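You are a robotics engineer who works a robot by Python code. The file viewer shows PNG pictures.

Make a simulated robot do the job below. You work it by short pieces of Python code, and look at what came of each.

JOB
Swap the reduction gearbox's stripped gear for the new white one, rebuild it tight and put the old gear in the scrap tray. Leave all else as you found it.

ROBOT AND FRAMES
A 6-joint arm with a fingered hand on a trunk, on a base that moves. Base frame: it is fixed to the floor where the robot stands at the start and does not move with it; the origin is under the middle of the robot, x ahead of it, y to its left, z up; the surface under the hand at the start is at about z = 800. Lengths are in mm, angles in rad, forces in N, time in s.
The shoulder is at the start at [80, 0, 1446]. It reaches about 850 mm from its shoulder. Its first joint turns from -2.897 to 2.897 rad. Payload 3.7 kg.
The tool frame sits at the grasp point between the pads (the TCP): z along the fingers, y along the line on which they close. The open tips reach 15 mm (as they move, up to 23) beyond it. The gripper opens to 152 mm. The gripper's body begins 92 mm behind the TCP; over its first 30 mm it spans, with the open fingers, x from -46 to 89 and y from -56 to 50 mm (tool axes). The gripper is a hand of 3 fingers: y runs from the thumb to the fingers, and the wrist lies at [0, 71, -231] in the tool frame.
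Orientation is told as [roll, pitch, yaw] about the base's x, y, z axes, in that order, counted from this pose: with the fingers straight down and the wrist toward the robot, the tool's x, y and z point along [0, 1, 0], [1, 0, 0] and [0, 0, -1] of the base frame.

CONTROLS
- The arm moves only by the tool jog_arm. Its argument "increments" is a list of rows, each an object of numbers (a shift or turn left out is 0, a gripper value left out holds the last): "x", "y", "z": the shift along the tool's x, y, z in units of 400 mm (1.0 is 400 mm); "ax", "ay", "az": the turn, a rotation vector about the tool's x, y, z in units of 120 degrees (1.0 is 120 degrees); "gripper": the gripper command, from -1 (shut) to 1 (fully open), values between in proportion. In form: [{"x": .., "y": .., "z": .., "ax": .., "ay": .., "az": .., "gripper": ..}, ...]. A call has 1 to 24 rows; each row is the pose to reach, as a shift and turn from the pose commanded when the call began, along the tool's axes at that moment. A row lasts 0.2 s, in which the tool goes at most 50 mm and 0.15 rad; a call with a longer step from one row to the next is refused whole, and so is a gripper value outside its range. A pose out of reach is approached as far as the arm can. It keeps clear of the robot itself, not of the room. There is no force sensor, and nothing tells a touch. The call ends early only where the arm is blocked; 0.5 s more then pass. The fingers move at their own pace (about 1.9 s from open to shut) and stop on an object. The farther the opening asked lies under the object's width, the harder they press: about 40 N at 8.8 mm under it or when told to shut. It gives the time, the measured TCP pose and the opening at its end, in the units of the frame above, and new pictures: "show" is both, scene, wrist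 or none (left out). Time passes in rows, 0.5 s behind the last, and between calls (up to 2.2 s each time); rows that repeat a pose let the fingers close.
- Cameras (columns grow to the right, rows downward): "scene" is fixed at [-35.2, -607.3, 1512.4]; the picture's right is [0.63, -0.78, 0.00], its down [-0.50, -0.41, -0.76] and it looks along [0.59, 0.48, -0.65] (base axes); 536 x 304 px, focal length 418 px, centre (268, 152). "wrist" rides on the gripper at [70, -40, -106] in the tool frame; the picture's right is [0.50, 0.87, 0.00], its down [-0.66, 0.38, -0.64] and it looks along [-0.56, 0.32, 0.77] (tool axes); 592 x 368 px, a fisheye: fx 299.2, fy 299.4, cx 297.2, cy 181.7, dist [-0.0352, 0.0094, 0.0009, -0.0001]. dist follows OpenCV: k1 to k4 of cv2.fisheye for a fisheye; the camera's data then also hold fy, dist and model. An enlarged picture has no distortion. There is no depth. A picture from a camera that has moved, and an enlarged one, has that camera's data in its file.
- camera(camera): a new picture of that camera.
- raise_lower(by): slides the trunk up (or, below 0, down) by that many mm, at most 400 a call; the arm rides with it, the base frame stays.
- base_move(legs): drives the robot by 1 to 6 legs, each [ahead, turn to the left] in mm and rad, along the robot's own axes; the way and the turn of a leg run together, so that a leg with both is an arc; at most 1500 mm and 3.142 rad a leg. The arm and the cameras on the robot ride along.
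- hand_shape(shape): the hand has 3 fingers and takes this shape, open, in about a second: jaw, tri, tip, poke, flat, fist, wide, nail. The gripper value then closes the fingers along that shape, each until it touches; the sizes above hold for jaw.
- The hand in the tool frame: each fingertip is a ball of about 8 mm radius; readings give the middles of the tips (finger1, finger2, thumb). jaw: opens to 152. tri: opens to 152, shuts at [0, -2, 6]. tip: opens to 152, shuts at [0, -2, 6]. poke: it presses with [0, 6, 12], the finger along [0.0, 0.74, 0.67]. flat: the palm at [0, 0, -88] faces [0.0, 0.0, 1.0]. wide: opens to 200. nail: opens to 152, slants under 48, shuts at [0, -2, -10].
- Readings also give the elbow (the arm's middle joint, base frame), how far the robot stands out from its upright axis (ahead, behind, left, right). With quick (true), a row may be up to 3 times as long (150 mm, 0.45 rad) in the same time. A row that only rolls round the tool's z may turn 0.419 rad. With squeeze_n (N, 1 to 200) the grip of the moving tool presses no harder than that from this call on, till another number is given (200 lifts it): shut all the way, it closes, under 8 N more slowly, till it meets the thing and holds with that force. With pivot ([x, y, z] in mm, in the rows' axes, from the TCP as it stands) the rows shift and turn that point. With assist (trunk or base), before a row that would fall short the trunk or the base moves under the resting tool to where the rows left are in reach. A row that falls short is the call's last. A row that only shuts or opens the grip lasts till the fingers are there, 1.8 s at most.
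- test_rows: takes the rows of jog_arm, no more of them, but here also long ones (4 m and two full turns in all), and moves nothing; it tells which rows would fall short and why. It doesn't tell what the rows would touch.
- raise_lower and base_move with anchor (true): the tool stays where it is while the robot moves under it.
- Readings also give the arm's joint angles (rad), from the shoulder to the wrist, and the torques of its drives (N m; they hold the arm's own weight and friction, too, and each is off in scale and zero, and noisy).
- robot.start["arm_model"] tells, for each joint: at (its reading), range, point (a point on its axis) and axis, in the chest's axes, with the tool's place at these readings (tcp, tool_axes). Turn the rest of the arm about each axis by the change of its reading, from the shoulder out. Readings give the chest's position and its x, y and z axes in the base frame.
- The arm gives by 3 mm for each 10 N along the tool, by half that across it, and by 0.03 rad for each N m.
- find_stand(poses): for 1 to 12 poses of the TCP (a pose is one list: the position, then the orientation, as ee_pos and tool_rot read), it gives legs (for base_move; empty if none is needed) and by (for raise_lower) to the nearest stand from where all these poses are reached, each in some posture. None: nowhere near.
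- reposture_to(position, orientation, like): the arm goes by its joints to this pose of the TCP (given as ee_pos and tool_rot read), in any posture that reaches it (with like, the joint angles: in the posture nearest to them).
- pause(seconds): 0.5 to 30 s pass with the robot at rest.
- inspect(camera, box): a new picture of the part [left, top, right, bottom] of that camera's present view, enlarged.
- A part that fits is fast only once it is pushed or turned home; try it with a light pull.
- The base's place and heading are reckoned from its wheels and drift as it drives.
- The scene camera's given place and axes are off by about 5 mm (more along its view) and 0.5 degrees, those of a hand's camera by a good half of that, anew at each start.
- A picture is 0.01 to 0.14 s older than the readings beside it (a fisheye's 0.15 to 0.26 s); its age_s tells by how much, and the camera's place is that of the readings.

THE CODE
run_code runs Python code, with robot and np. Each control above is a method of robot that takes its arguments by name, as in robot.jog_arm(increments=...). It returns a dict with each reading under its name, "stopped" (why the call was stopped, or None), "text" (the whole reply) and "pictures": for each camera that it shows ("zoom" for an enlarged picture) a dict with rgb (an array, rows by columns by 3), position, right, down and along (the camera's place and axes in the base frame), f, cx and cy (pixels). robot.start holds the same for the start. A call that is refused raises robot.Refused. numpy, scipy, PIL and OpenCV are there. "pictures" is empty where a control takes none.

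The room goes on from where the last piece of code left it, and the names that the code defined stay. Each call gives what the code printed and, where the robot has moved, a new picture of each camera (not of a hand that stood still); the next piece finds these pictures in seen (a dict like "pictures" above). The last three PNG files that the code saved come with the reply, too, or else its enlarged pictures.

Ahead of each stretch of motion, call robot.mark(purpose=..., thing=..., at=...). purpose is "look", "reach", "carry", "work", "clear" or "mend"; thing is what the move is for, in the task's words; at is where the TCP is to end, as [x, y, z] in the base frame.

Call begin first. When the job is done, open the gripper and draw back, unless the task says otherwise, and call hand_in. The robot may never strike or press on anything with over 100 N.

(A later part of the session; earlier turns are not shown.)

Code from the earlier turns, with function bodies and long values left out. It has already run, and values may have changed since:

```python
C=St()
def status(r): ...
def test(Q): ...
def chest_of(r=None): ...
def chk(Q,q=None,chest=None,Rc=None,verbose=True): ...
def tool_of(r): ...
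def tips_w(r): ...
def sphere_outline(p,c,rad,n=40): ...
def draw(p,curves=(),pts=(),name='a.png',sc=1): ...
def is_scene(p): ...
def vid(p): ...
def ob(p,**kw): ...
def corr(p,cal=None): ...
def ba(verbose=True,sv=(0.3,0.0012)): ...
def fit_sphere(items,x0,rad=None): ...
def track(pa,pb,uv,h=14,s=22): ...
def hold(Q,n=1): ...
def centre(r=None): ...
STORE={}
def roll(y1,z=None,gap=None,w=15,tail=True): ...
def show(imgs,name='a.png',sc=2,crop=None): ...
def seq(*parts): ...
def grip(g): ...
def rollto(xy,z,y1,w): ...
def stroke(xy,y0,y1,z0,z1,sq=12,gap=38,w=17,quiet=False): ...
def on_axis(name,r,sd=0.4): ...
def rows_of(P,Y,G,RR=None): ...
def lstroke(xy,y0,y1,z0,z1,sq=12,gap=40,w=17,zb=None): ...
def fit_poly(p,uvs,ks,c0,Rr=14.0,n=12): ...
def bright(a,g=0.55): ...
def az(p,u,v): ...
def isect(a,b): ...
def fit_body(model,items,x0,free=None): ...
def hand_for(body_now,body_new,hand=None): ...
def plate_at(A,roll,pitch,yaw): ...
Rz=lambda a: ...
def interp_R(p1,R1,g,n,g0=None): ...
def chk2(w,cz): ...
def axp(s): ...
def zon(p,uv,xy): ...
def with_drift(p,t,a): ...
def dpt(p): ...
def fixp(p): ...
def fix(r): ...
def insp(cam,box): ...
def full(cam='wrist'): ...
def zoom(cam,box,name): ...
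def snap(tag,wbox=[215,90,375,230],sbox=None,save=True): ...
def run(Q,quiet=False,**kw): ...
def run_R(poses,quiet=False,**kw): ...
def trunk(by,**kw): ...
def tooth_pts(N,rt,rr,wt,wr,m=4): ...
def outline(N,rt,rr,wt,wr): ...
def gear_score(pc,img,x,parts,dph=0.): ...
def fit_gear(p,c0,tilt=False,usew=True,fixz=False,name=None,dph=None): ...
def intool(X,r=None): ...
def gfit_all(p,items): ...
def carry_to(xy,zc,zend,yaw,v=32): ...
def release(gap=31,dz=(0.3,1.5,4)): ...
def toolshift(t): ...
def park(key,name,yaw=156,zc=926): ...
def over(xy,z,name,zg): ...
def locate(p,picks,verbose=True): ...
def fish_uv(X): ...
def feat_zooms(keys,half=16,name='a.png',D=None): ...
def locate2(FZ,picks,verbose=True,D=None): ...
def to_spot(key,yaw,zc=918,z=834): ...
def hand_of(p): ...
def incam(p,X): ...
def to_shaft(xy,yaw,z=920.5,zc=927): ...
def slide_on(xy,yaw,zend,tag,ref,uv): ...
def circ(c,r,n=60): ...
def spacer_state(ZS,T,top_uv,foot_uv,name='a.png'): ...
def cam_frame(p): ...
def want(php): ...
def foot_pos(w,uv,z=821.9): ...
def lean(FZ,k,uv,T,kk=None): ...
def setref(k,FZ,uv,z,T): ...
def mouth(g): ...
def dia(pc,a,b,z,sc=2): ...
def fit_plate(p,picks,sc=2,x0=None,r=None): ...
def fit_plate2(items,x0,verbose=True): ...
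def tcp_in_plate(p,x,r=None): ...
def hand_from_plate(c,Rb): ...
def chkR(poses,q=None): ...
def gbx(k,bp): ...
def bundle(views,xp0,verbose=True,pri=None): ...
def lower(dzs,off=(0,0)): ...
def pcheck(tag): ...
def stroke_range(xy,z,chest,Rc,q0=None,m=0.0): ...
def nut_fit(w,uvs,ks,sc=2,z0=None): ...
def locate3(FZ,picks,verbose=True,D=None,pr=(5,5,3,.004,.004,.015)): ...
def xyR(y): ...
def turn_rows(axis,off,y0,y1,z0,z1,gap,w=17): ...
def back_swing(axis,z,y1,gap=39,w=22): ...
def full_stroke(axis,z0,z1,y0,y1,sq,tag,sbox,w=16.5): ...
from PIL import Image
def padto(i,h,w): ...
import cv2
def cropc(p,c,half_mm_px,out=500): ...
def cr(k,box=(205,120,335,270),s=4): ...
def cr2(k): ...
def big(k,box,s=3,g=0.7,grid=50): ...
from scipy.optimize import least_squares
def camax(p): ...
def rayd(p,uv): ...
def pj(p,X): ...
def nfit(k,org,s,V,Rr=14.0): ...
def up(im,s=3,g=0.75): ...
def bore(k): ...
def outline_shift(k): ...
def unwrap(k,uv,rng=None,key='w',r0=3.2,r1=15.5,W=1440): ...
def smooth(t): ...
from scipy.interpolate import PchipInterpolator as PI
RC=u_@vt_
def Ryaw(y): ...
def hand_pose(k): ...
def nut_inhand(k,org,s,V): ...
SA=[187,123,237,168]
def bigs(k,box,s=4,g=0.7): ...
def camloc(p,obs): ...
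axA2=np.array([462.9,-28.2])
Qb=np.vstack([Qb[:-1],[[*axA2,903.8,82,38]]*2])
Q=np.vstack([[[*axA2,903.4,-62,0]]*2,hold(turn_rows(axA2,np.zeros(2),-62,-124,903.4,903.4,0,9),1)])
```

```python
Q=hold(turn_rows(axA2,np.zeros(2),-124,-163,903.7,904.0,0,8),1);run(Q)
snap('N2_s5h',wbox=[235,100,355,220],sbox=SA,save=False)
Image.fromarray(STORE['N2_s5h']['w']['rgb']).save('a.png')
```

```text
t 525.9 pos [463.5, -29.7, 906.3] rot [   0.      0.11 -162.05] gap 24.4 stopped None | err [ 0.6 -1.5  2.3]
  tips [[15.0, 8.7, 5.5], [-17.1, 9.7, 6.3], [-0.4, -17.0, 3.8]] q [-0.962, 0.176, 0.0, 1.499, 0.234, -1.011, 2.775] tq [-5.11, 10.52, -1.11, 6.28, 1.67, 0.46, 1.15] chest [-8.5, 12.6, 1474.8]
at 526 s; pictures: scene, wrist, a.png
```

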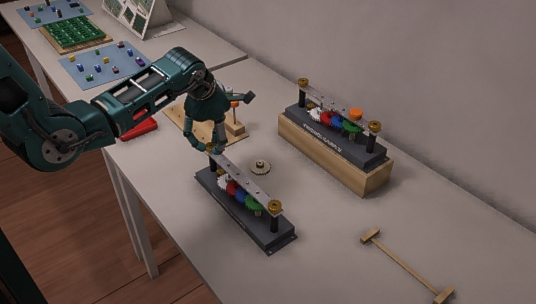

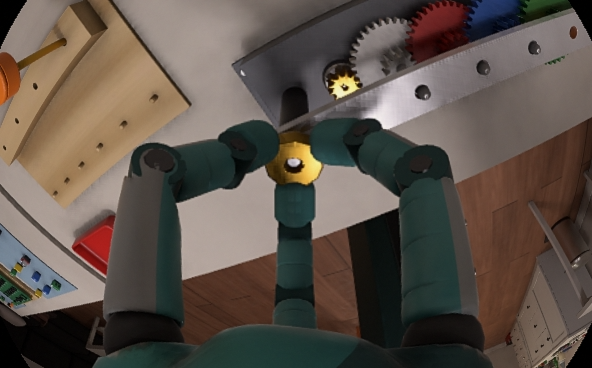

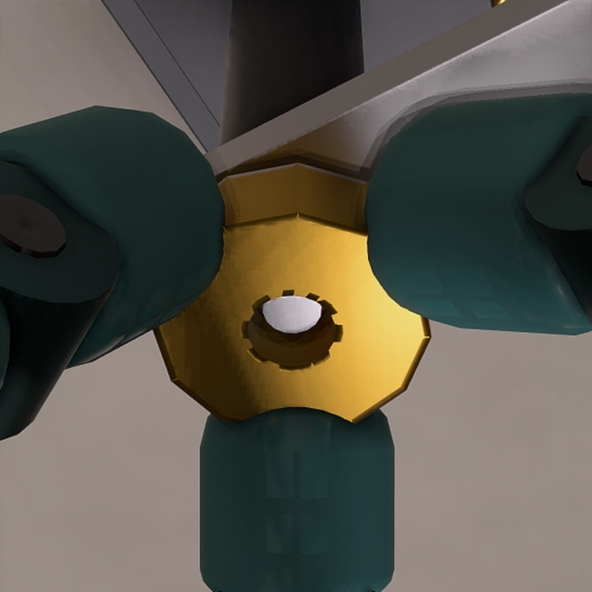

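```python
print(STORE['A2_grip']['w']['f'],STORE['A1_open']['w']['f'],STORE['A2_grip']['w']['rgb'].shape)
def cropg(p,c,half,out=400,g=0.5):
    im=p['rgb'];s=out/(2*half*p['f']/1039.3)
    M=np.array([[s,0,out/2-s*c[0]],[0,s,out/2-s*c[1]]])
    o=cv2.warpAffine(im,M,(out,out),flags=cv2.INTER_CUBIC)
    o=np.clip(255*(o/np.percentile(o,99))**g,0,255).astype(np.uint8).copy()
    for y in range(0,out,40): o[y,::8]=(0,255,0)
    return o
Image.fromarray(np.hstack([cropg(STORE['A2_grip']['w'],(298,319),45),cropg(STORE['N2_s5h']['w'],(293,330),45),cropg(STORE['B0_open']['w'],(305,311),45),cropg(STORE['N1_s7h']['w'],(304,332),45)])).save('a.png')
```

```text
1039.3 1039.3 (592, 592, 3)
at 526 s; pictures: a.png
```

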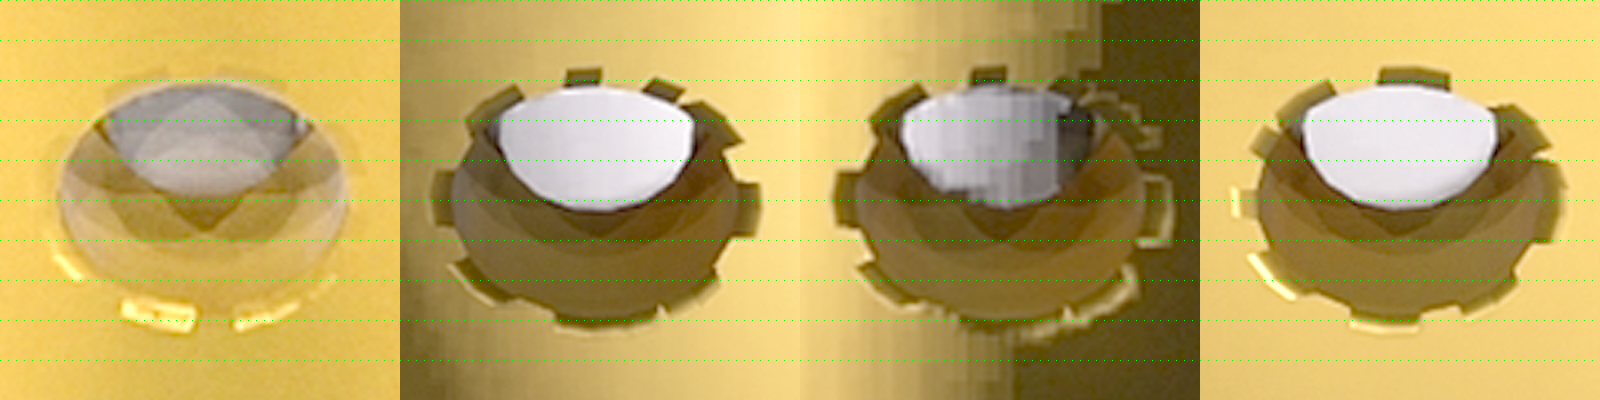

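```python
Image.fromarray(np.hstack([STORE['A1_open']['w']['rgb'],STORE['A2_grip']['w']['rgb']])).save('b.png')
def unwrap2(k,uv,rng):
    o=unwrap(k,uv,rng).astype(float);t=o[6:70];g=t.mean(2);m=cv2.GaussianBlur(g,(0,0),25);t=np.clip(128+4*(g-m),0,255);o[6:70]=t[...,None];return o.astype(np.uint8)
L=[('A2_grip',(298,319),141),('A2_end',(303,319),141),('N2_s5f',(296,327),141),('N2_s5h',(293,330),141),('B0_open',(305,311),141),('N1_s7h',(304,332),141)]
Image.fromarray(np.vstack([unwrap2(*l) for l in L])).save('a.png')
```

```text
at 526 s; pictures: b.png, a.png
```

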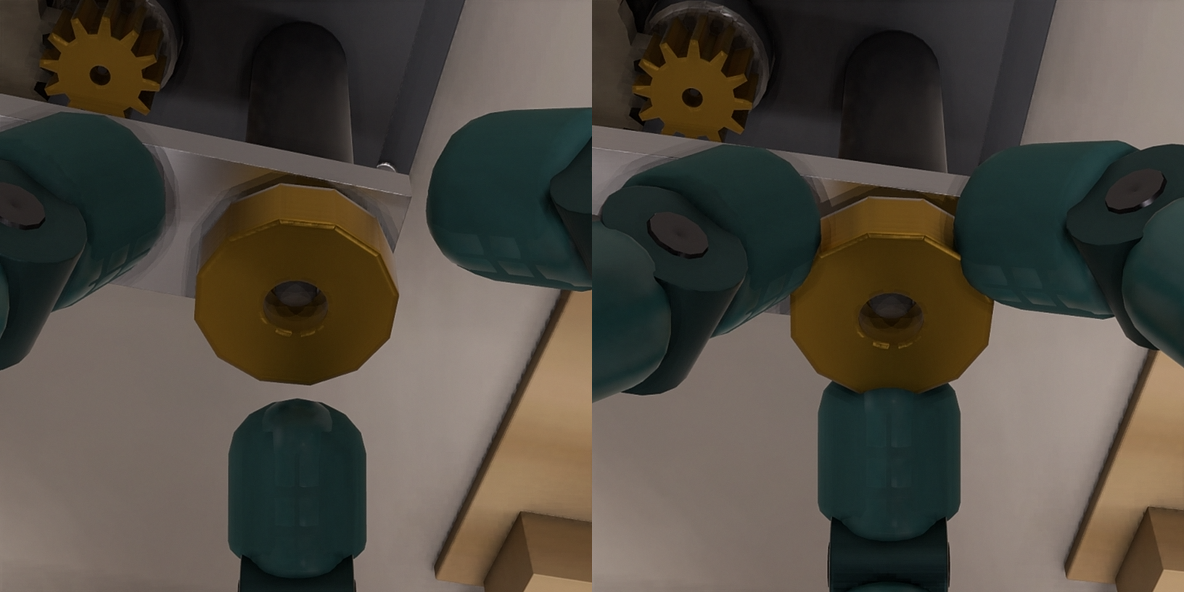

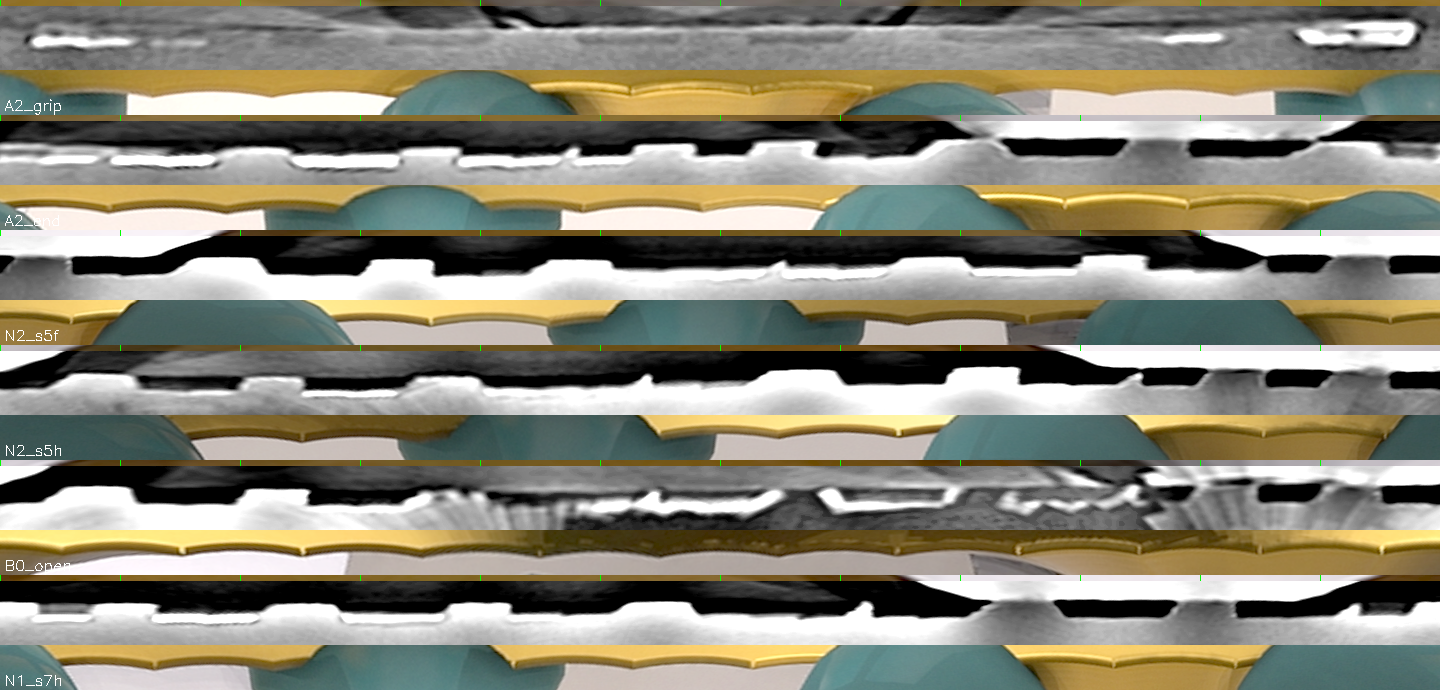

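```python
robot.mark(purpose="reach",thing="second gearbox nut (firm regrip)",at=[*axA2,903.0])
Q=[np.array([*axA2,904.4,-163,37]),np.array([*axA2,904.8,-158,37])]
Q+=list(turn_rows(axA2,np.zeros(2),-158,-78,904.8,904.2,37,19))
Q+=[np.array([*axA2,903.0,-78,37])]
Q=hold(np.array(Q),1);run(Q)
robot.mark(purpose="work",thing="second gearbox nut (screw it tight)",at=[*axA2,903.0])
run(np.array([[*axA2,903.0,-78,0]]*4),squeeze_n=32)
snap('N2_s6g',wbox=[235,100,355,220],sbox=SA,save=False)
run(hold(turn_rows(axA2,np.zeros(2),-78,-126,903.0,903.0,0,8),1))
snap('N2_s6e',wbox=[235,100,355,220],sbox=SA,save=False)
Image.fromarray(np.hstack([STORE[k]['w']['rgb'] for k in ['N2_s6g','N2_s6e']])).save('a.png')
```

```text
t 528.8 pos [460.9, -26.2, 905.7] rot [  0.23  -0.34 -77.94] gap 36.8 stopped None | err [-2.   2.   2.7]
  tips [[23.1, 12.4, 6.0], [-21.9, 13.3, 6.2], [-0.3, -26.5, 5.4]] q [-0.859, 0.454, 0.0, 1.075, 0.665, -1.731, 1.3] tq [-2.94, 13.43, -1.06, 5.0, 0.71, -0.14, 0.3] chest [-9.4, 13.9, 1474.1]
t 530.6 pos [462.6, -27.6, 905.5] rot [  0.23  -0.34 -78.05] gap 23.0 stopped None | err [-0.3  0.6  2.5]
  tips [[16.5, 8.9, 5.4], [-15.8, 8.7, 5.7], [-0.6, -16.5, 4.2]] q [-0.859, 0.456, 0.0, 1.072, 0.665, -1.728, 1.302] tq [-2.75, 14.15, -1.35, 5.93, 0.94, -0.41, 0.35] chest [-8.1, 13.4, 1474.7]
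t 532.7 pos [465.0, -25.9, 906.8] rot [   0.23    0.63 -125.44] gap 23.3 stopped None | err [2.1 2.3 3.8]
  tips [[16.5, 8.9, 5.4], [-17.2, 9.5, 6.0], [-0.5, -15.9, 4.3]] q [-0.869, 0.264, 0.0, 1.374, 0.623, -1.288, 2.03] tq [-1.18, 10.8, -1.19, 5.61, 0.33, 0.0, 0.59] chest [-8.0, 15.1, 1473.8]
at 533 s; pictures: scene, wrist, a.png
```

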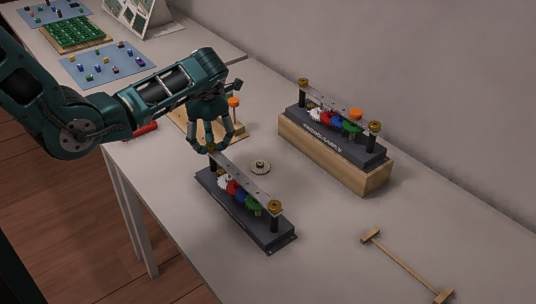

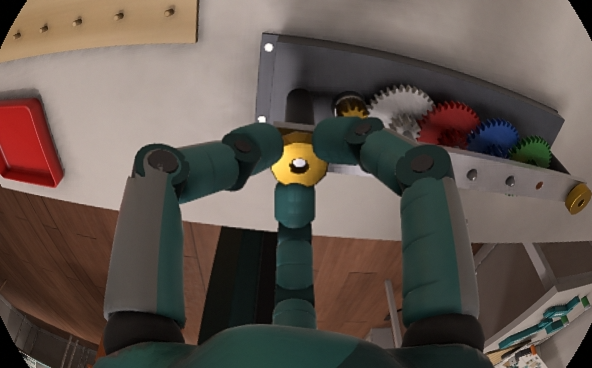

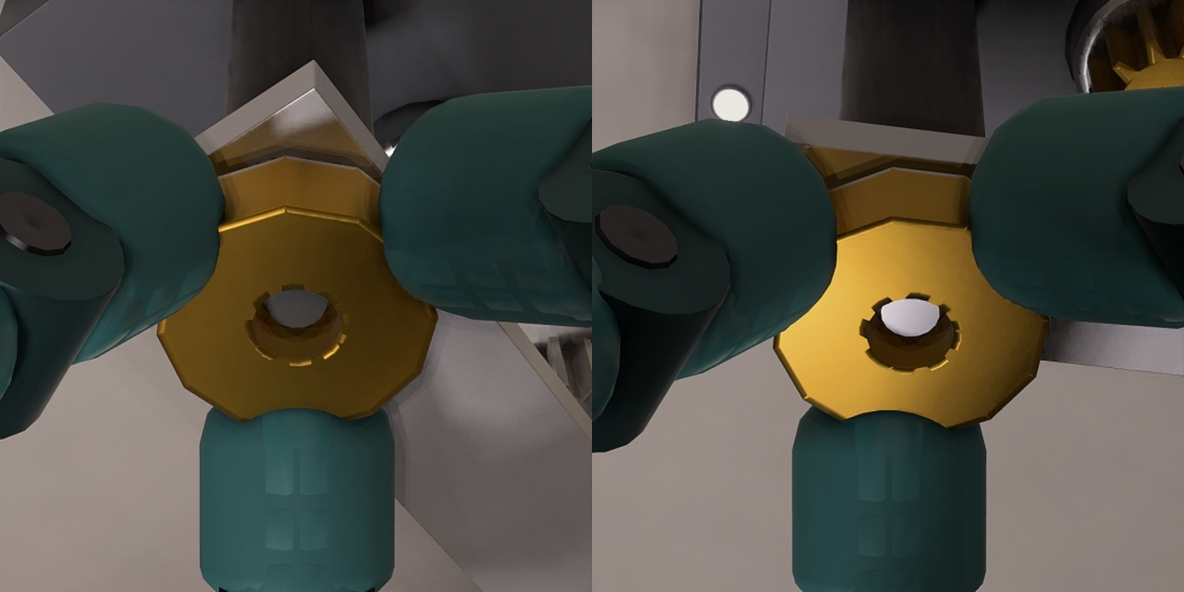

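```python
L=[('N2_s5h',(293,330),141),('N2_s6g',(298,326),141),('N2_s6e',(318,334),141),('B0_open',(305,311),141),('N1_s7h',(304,332),141)]
Image.fromarray(np.vstack([unwrap2(*l) for l in L])).save('a.png')
```

```text
at 533 s; pictures: a.png
```

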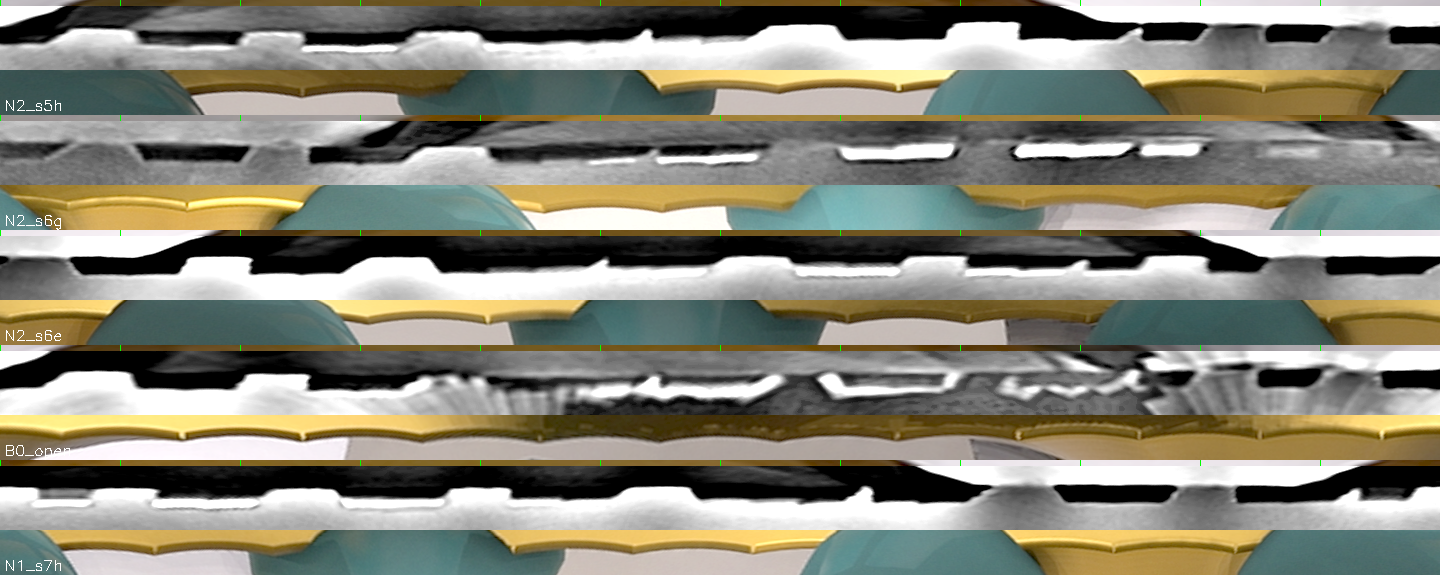

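```python
r=robot.inspect(camera='scene',box=[205,90,265,140])['pictures']['zoom'];STORE['K2_s0']={'s':r}
print(r['f'],r['cx'],r['cy'])
Image.fromarray(up(r['rgb'],3,0.75)).save('a.png')
ims=[cv2.resize(STORE[k]['w']['rgb'],(500,500)) for k in ['K_over','K_grip','K_up','K_up2','K_overhole','K_inhole']]
Image.fromarray(np.vstack([np.hstack(ims[:3]),np.hstack(ims[3:])])).save('b.png')
print(chest_of(), C.p)
Rc=None
for ch in [1476,1440,1400,1370,1340]:
    out=[]
    for P in [[630,56,906,150,40],[630,56,935,150,40],[630,56,935,165,40],[630,56,975,165,40],[630,56,1010,165,40],[423,-203,1005,107,0],[423,-203,906,107,0]]:
        c=np.array(C.last['chest position'],float);c[2]=ch
        ok,q=chk(np.array([P],float),q=np.array([-1.2,0.6,0,1.0,-0.4,-1.2,-2.3]),chest=c,verbose=False);out.append((ok,round(q[3],2),round(q[5],2)))
    print(ch,out)
```

```text
2539.1 468.6 377.0
(array([  -8. ,   15.1, 1473.8]), array([[ 0.57,  0.82,  0.  ],
       [-0.82,  0.57,  0.  ],
       [ 0.  , -0.  ,  1.  ]])) [462.9 -28.2 903. ]
[630.  56. 906. 150.  40.] [-1.22  0.84  0.4  -0.54 -0.8  -2.11] BAD
[630.  56. 935. 150.  40.] [-1.22  0.88  0.4  -0.57 -0.84 -2.1 ] BAD
[630.  56. 935. 165.  40.] [-1.19  0.87  0.4  -0.43 -0.69 -2.42] BAD
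1476 [(False, np.float64(0.4), np.float64(-0.8)), (False, np.float64(0.4), np.float64(-0.84)), (False, np.float64(0.4), np.float64(-0.69)), (True, np.float64(0.49), np.float64(-0.8)), (True, np.float64(0.75), np.float64(-0.98)), (True, np.float64(1.75), np.float64(-1.61)), (True, np.float64(1.42), np.float64(-1.31))]
[630.  56. 906. 150.  40.] [-1.22  0.89  0.4  -0.58 -0.85 -2.1 ] BAD
[630.  56. 935. 150.  40.] [-1.22  0.93  0.4  -0.6  -0.89 -2.09] BAD
1440 [(False, np.float64(0.4), np.float64(-0.85)), (False, np.float64(0.4), np.float64(-0.89)), (True, np.float64(0.44), np.float64(-0.76)), (True, np.float64(0.76), np.float64(-0.99)), (True, np.float64(0.91), np.float64(-1.12)), (True, np.float64(1.84), np.float64(-1.71)), (True, np.float64(1.56), np.float64(-1.42))]
[630.  56. 906. 150.  40.] [-1.22  1.11  0.04 -0.72 -0.75 -1.92] BAD
1400 [(False, np.float64(0.04), np.float64(-0.75)), (True, np.float64(0.6), np.float64(-1.04)), (True, np.float64(0.76), np.float64(-0.99)), (True, np.float64(0.92), np.float64(-1.13)), (True, np.float64(1.02), np.float64(-1.25)), (True, np.float64(1.92), np.float64(-1.82)), (True, np.float64(1.68), np.float64(-1.54))]
1370 [(True, np.float64(0.61), np.float64(-1.05)), (True, np.float64(0.77), np.float64(-1.17)), (True, np.float64(0.89), np.float64(-1.1)), (True, np.float64(1.01), np.float64(-1.23)), (True, np.float64(1.09), np.float64(-1.33)), (True, np.float64(1.97), np.float64(-1.91)), (True, np.float64(1.77), np.float64(-1.63))]
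1340 [(True, np.float64(0.77), np.float64(-1.17)), (True, np.float64(0.88), np.float64(-1.27)), (True, np.float64(0.98), np.float64(-1.2)), (True, np.float64(1.08), np.float64(-1.32)), (True, np.float64(1.14), np.float64(-1.41)), (True, np.float64(2.01), np.float64(-1.99)), (True, np.float64(1.84), np.float64(-1.71))]
at 533 s; pictures: a.png, b.png
```

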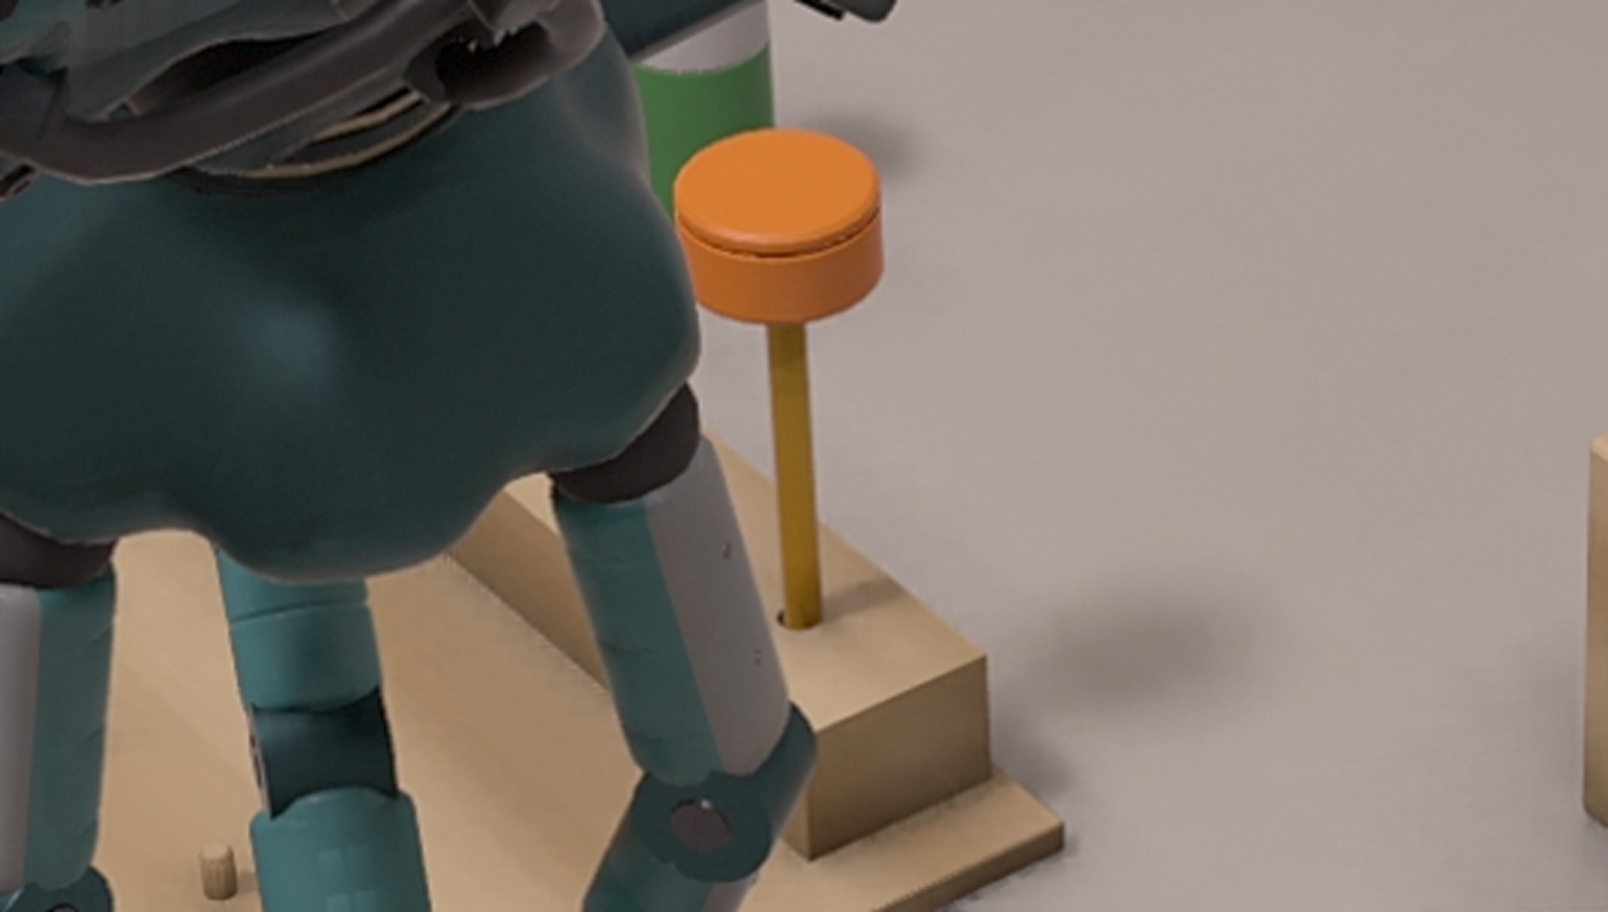

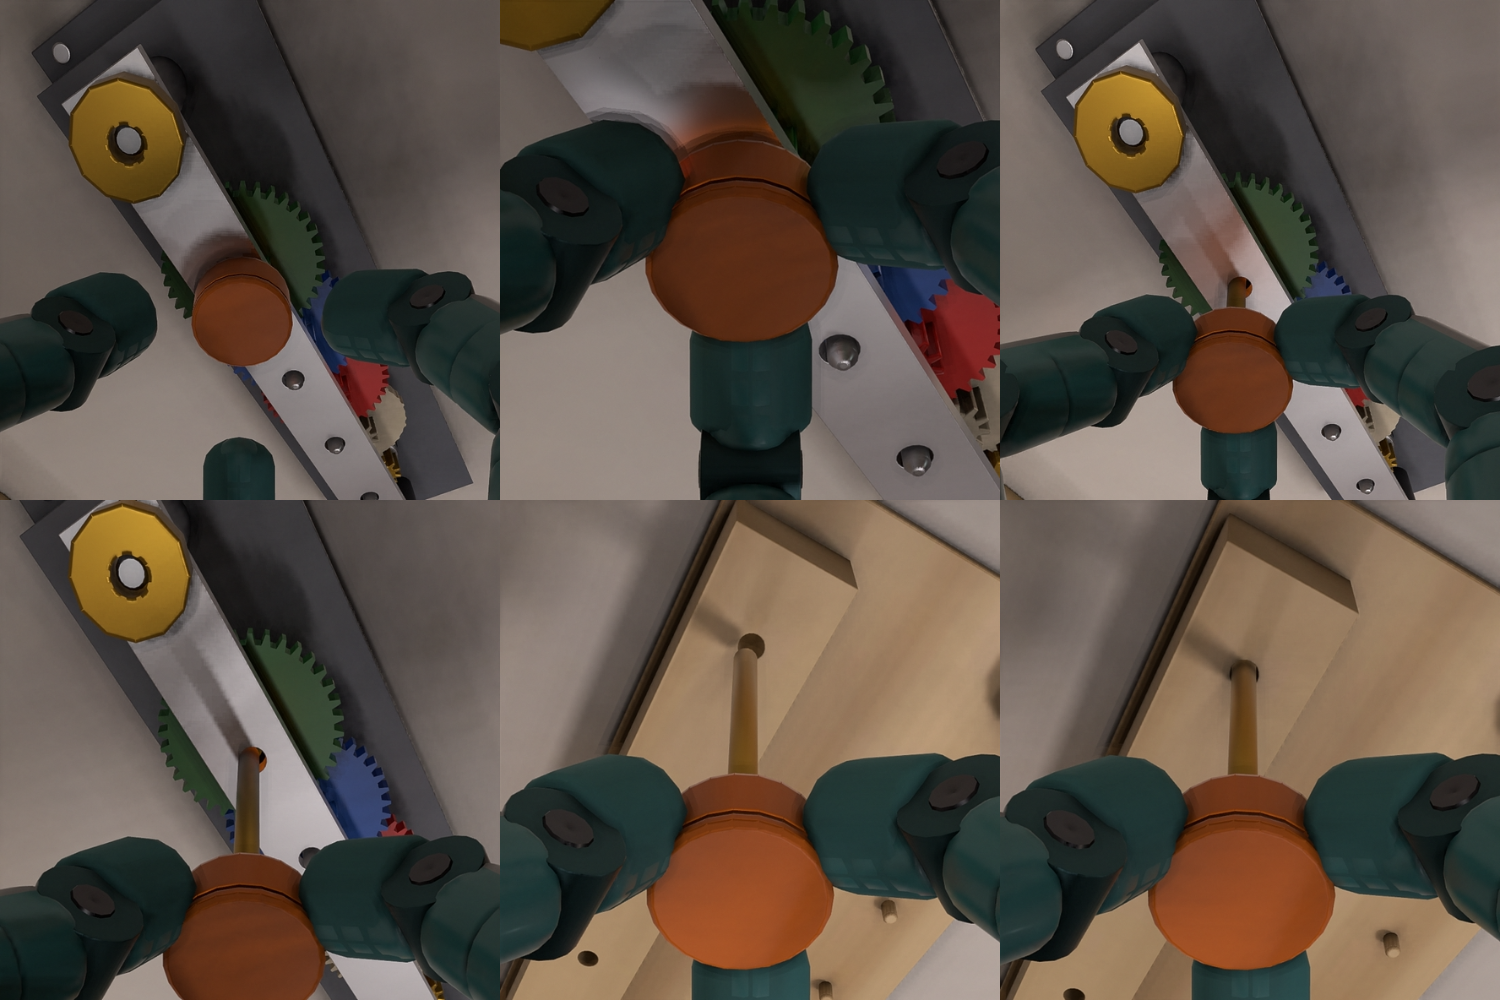

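```python
s=STORE['K2_s0']['s'];c0=np.array(s['position'])
def onzs(s,uv,z):
    d=rayd(s,uv);return np.array(s['position'])+d*(z-s['position'][2])/d[2]
f3=lambda u,v:((u+0.5)/3-0.5,(v+0.5)/3-0.5)
H=onzs(s,f3(798,618),826.5);Sb=onzs(s,f3(803,617),826.5);print('hole',H,'shaft',Sb)
for z in [902,904,906,908]: print(z,np.round(onzs(s,f3(776,186),z)-Sb,1))
Q=[np.array([*axA2,903.6,-126,39]),np.array([*axA2,904.9,-120,39])]
Q+=[np.array([*axA2,905.2,y,39]) for y in np.linspace(-99,76,9)]
ts=np.array([0,1,2,3,6,9,11]);KX=np.array([630.2,56.1])
px=[axA2[0],axA2[0],axA2[0]+2,470,545,615,KX[0]];py=[axA2[1],axA2[1],axA2[1]+1,-24,13,48,KX[1]];pz=[905.2,916,935,962,1025,1049,1052]
yw=76+np.cumsum([8.4]*9+[6,2.4])
for i in range(1,12):
    Q.append(np.array([PI(ts,px)(i),PI(ts,py)(i),PI(ts,pz)(i),yw[i-1],39+8*i/11]))
Q=np.array(Q,float);print(np.linalg.norm(np.diff(Q[:,:3],axis=0),axis=1).max(),np.abs(np.diff(Q[:,3])).max());print(chk(Q)[0])
```

```text
hole [625.49  47.94 826.5 ] shaft [626.16  47.52 826.5 ]
902 [ 2.   1.8 75.5]
904 [-0.2 -0.3 77.5]
906 [-2.4 -2.5 79.5]
908 [-4.6 -4.6 81.5]
39.30684264929517 21.875
[ 462.9  -28.2  903.6 -126.    39. ] [-0.87  0.26  1.37  0.61 -1.29  2.04] OK
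[ 462.9  -28.2  904.9 -120.    39. ] [-0.86  0.28  1.35  0.64 -1.35  1.94] OK
[462.9 -28.2 905.2 -99.   39. ] [-0.84  0.37  1.22  0.7  -1.55  1.61] OK
[462.9  -28.2  905.2  -77.12  39.  ] [-0.85  0.46  1.06  0.67 -1.74  1.28] OK
[462.9  -28.2  905.2  -55.25  39.  ] [-0.88  0.56  0.88  0.55 -1.88  0.94] OK
[462.9  -28.2  905.2  -33.38  39.  ] [-0.92  0.66  0.71  0.37 -1.96  0.58] OK
[462.9 -28.2 905.2 -11.5  39. ] [-0.98  0.72  0.57  0.15 -1.97  0.23] OK
[462.9  -28.2  905.2   10.38  39.  ] [-1.03  0.74  0.54 -0.08 -1.97 -0.11] OK
[462.9  -28.2  905.2   32.25  39.  ] [-1.08  0.68  0.65 -0.3  -1.97 -0.47] OK
[462.9  -28.2  905.2   54.12  39.  ] [-1.13  0.59  0.82 -0.5  -1.91 -0.83] OK
[462.9 -28.2 905.2  76.   39. ] [-1.16  0.5   1.   -0.64 -1.79 -1.17] OK
[462.9  -28.2  916.    84.4   39.73] [-1.17  0.45  1.12 -0.67 -1.77 -1.33] OK
[464.9  -27.2  935.    92.8   40.45] [-1.18  0.42  1.25 -0.7  -1.75 -1.5 ] OK
[470.   -24.   962.   101.2   41.18] [-1.18  0.4   1.37 -0.71 -1.75 -1.68] OK
[487.47 -15.02 986.48 109.6   41.91] [-1.19  0.44  1.41 -0.7  -1.71 -1.83] OK
[ 516.52   -0.89 1008.88  118.     42.64] [-1.2   0.52  1.36 -0.68 -1.65 -1.95] OK
[ 545.     13.   1025.    126.4    43.36] [-1.21  0.59  1.28 -0.64 -1.57 -2.05] OK
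[ 571.41   26.11 1035.83  134.8    44.09] [-1.21  0.67  1.19 -0.59 -1.47 -2.15] OK
[ 597.29   39.   1044.28  143.2    44.82] [-1.21  0.75  1.07 -0.54 -1.36 -2.25] OK
[ 615.     48.   1049.    151.6    45.55] [-1.21  0.8   0.98 -0.48 -1.26 -2.37] OK
[ 625.05   53.26 1051.1   157.6    46.27] [-1.2   0.82  0.94 -0.42 -1.2  -2.46] OK
[ 630.2   56.1 1052.   160.    47. ] [-1.2   0.84  0.9  -0.4  -1.16 -2.5 ] OK
True
at 533 s; pictures: none, as the robot has not moved
```

```python
robot.mark(purpose="reach",thing="output shaft with its orange knob",at=[630.2,56.1,934])
run(Q)
trunk(-118)
SK=[205,85,265,140]
snap('K2_over',wbox=[215,30,375,190],sbox=SK)
```

```text
t 538.4 pos [630.3, 56.6, 1054.7] rot [  0.11   0.06 160.07] gap 47.5 stopped None | err [0.1 0.5 2.7]
  tips [[27.2, 16.4, 5.9], [-28.7, 15.9, 5.7], [-0.2, -31.5, 6.0]] q [-1.204, 0.845, 0.0, 0.906, -0.403, -1.173, -2.501] tq [-3.37, 18.67, -1.14, 5.87, -0.28, 0.46, 0.18] chest [-9.3, 13.8, 1474.1]
t 540.3 pos [629.1, 57.1, 938.6] rot [  0.06   0.17 159.95] gap 47.7 stopped None | err [-1.1  1.   4.6]
  tips [[27.2, 16.4, 5.9], [-28.7, 15.9, 5.7], [-0.2, -31.5, 6.0]] q [-1.206, 0.846, 0.0, 0.908, -0.405, -1.175, -2.499] tq [-2.54, 17.54, -1.22, 5.91, -0.32, 0.5, 0.29] chest [-9.6, 14.4, 1355.1]
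at 540 s; pictures: scene, wrist, a.png, b.png
```

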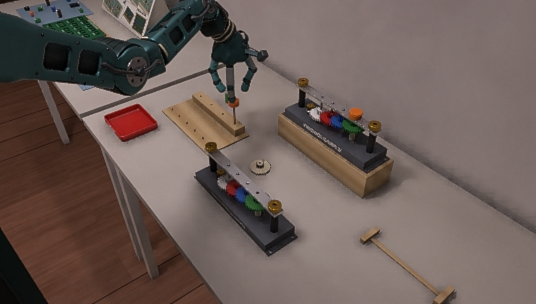

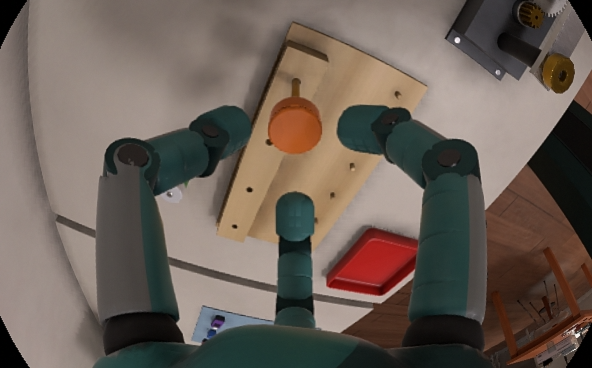

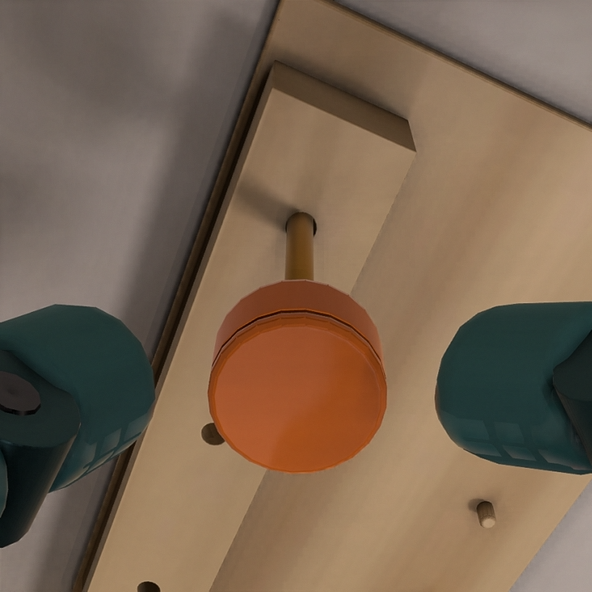

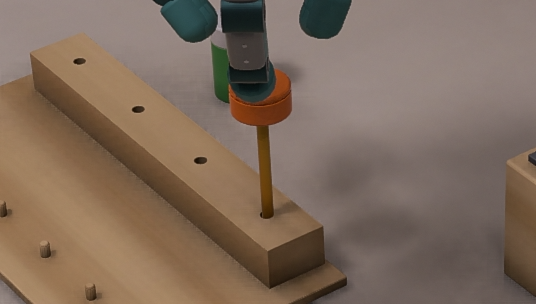

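```python
def knob_fit(k,Rk=15.0,show_=None,ymin_frac=0.5,excl=None):
    p=STORE[k]['w'];im=p['rgb'].astype(float)
    m=((im[...,0]>1.75*im[...,1])&(im[...,0]>2.3*im[...,2])&(im[...,0]>50)).astype(np.uint8)
    m=cv2.morphologyEx(m,cv2.MORPH_CLOSE,np.ones((5,5),np.uint8));m=cv2.morphologyEx(m,cv2.MORPH_OPEN,np.ones((31,31),np.uint8)*0+cv2.getStructuringElement(cv2.MORPH_ELLIPSE,(31,31)))
    cs,_=cv2.findContours(m,cv2.RETR_EXTERNAL,cv2.CHAIN_APPROX_NONE);c=max(cs,key=cv2.contourArea)[:,0,:].astype(float)
    y0,y1=c[:,1].min(),c[:,1].max();pts=c[c[:,1]>y0+(y1-y0)*ymin_frac]
    Dd=np.array([rayd(p,uv) for uv in pts])
    def res(x):
        X=Dd*(x[2]/Dd[:,2:3]);return (np.linalg.norm(X[:,:2]-x[:2],axis=1)-Rk)*6
    d=rayd(p,pts.mean(0));r=least_squares(res,d*150,loss='soft_l1',f_scale=0.7)
    X=np.array(p['position'])+r.x;t,R=hand_pose(k)
    return r.x,np.round(X,1),np.round(X-t,2),np.round(R.T@(X-t),2),round(np.median(np.abs(r.fun)),2)
for k in ['K_over','K_grip','K_overhole','K_inhole','K2_over']:
    print(k,knob_fit(k,ymin_frac=0.62)[1:])
p=STORE['K2_over']['w'];xk=knob_fit('K2_over',ymin_frac=0.62)[0]
for dz in [76,77.5,79]:
    d=rayd(p,(300.5,228));Xb=d*(xk[2]-dz)/d[2];print('top-base',dz,np.round(xk-Xb,2))
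Image.fromarray(big('K2_over',(190,190,410,490),4,0.7)).save('a.png')
```

```text
K_over (array([ 429.1, -201.3,  897.1]), array([  2.62,   2.88, -39.42]), array([-3.35,  1.99, 39.42]), np.float64(0.35))
K_grip (array([ 427.4, -203.7,  899.6]), array([ 3.27,  0.5 , -5.48]), array([-3.28, -0.47,  5.48]), np.float64(0.37))
K_overhole (array([633.9,  57.4, 932.7]), array([ 1.96,  2.31, -5.29]), array([-2.75, -1.28,  5.29]), np.float64(0.26))
K_inhole (array([630.2,  58.9, 914.5]), array([ 1.5 ,  2.83, -4.72]), array([-3.13, -0.71,  4.72]), np.float64(0.33))
K2_over (array([629.6,  61.2, 901.8]), array([  0.78,   3.3 , -37.37]), array([-3.37,  0.39, 37.37]), np.float64(0.35))
top-base 76 [ 0.14  0.13 76.  ]
top-base 77.5 [ 0.22 -0.43 77.5 ]
top-base 79 [ 0.31 -1.   79.  ]
at 540 s; pictures: a.png
```

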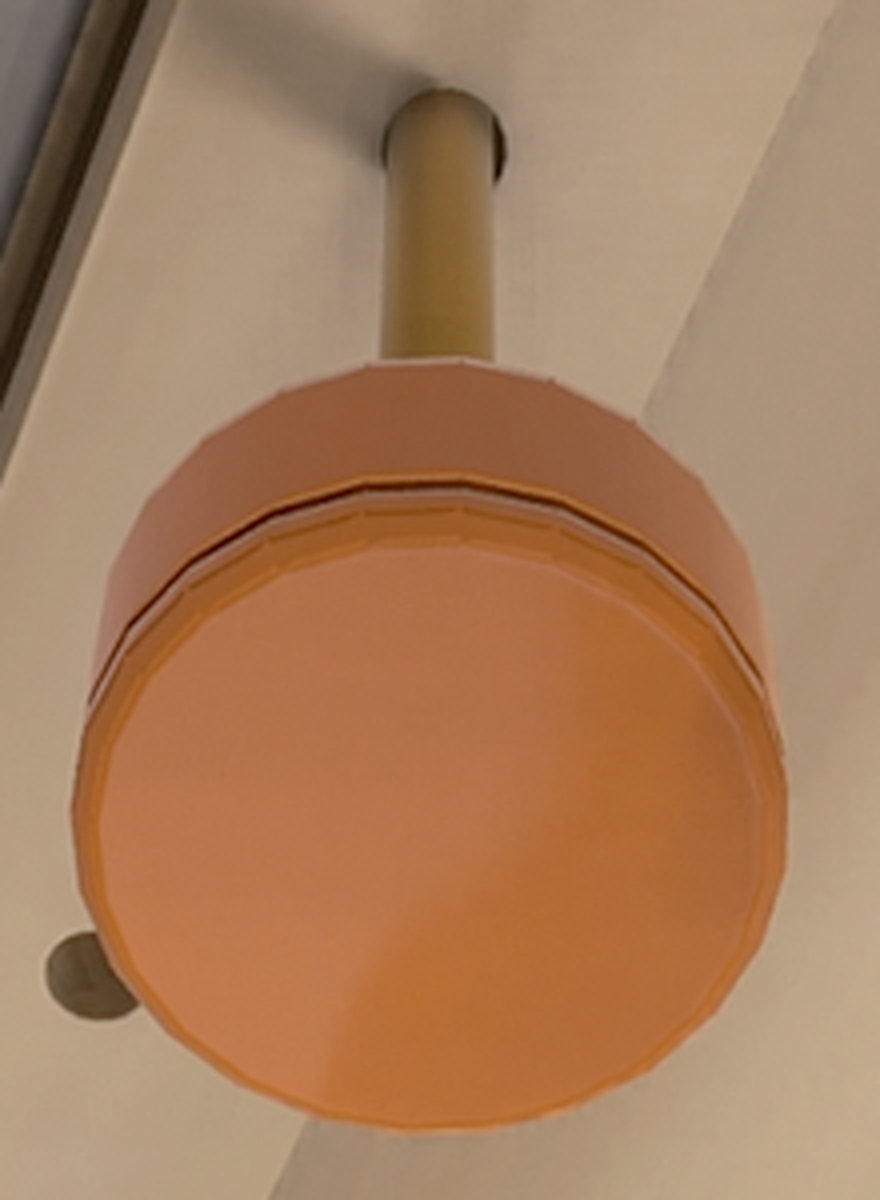

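```python
KG=np.array([629.9,56.2])
robot.mark(purpose="reach",thing="output shaft with its orange knob",at=[*KG,902.2])
run(np.array([[*KG,926,160,46],[*KG,914,160,44],[*KG,905,160,42],[*KG,902.2,160,42],[*KG,902.2,160,42]]))
run(np.array([[*KG,902.2,160,0]]*5),squeeze_n=30)
snap('K2_grip',wbox=[215,50,375,210],sbox=SK)
print(knob_fit('K2_grip',ymin_frac=0.62)[1:])
```

```text
t 541.8 pos [627.6, 56.7, 906.0] rot [  0.17   0.11 159.95] gap 42.3 stopped None | err [-2.3  0.5  3.8]
  tips [[25.7, 14.9, 5.9], [-25.9, 14.6, 5.5], [0.2, -29.5, 5.7]] q [-1.206, 0.845, 0.0, 0.785, -0.429, -1.065, -2.443] tq [-2.54, 17.87, -1.14, 6.17, -0.13, 0.28, 0.24] chest [-9.3, 14.4, 1355.0]
t 543.7 pos [627.6, 56.7, 905.9] rot [  0.17   0.17 159.95] gap 26.3 stopped None | err [-2.3  0.5  3.7]
  tips [[16.1, 8.7, 5.4], [-17.3, 10.4, 5.2], [-0.6, -18.6, 5.0]] q [-1.208, 0.845, 0.0, 0.787, -0.429, -1.063, -2.443] tq [-2.16, 18.64, -1.46, 5.62, -0.14, 0.37, 0.24] chest [-9.2, 14.4, 1355.0]
(array([629.2,  62.4, 903.2]), array([ 0.66,  3.79, -2.81]), array([-3.78,  0.68,  2.81]), np.float64(0.26))
at 544 s; pictures: scene, wrist, a.png, b.png
```

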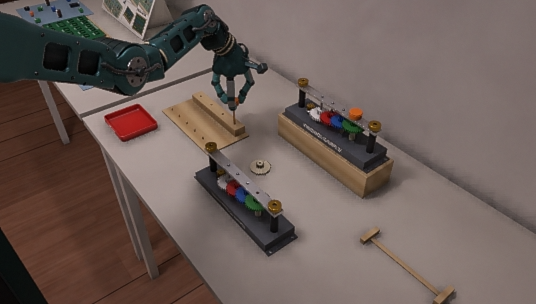

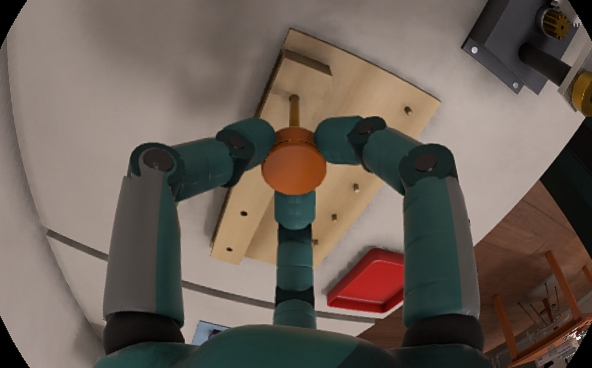

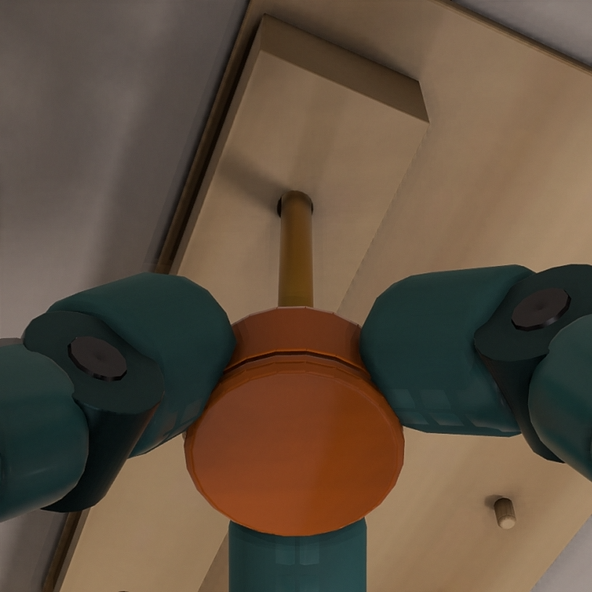

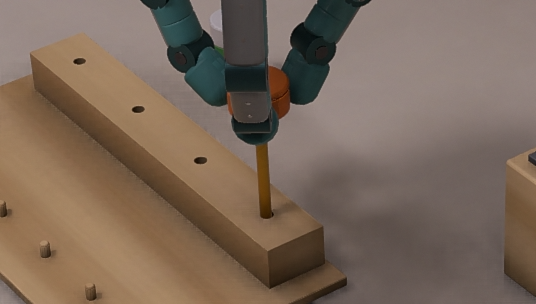

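```python
def to_tool_view(k,f=1800,size=(700,1000),cen=(350,330)):
    p=STORE[k]['w'];t,R=hand_pose(k)
    # virtual camera: nominal wrist camera axes, looking the same way for every picture
    Rv=RC@R.T
    u,v=np.meshgrid(np.arange(size[0]),np.arange(size[1]))
    d=np.stack([(u-cen[0])/f,(v-cen[1]-450)/f,np.ones_like(u,float)],-1)@Rv
    c=d@camax(p).T
    return cv2.remap(p['rgb'],(p['cx']+p['f']*c[...,0]/c[...,2]).astype(np.float32),(p['cy']+p['f']*c[...,1]/c[...,2]).astype(np.float32),cv2.INTER_CUBIC)
ims=[]
for k in ['K_grip','K_overhole','K2_grip']:
    o=to_tool_view(k,size=(500,900),cen=(260,330));o=np.clip(255*(o/255.)**0.7,0,255).astype(np.uint8).copy()
    for y in range(0,900,50): o[y,::8]=(0,255,0)
    o[::8,250]=(0,255,0);ims.append(o)
Image.fromarray(np.hstack(ims)).save('a.png')
Image.fromarray(np.hstack([bigs(k,(210,50,320,150),6) for k in ['K2_over','K2_grip']])).save('b.png')
```

```text
at 544 s; pictures: a.png, b.png
```

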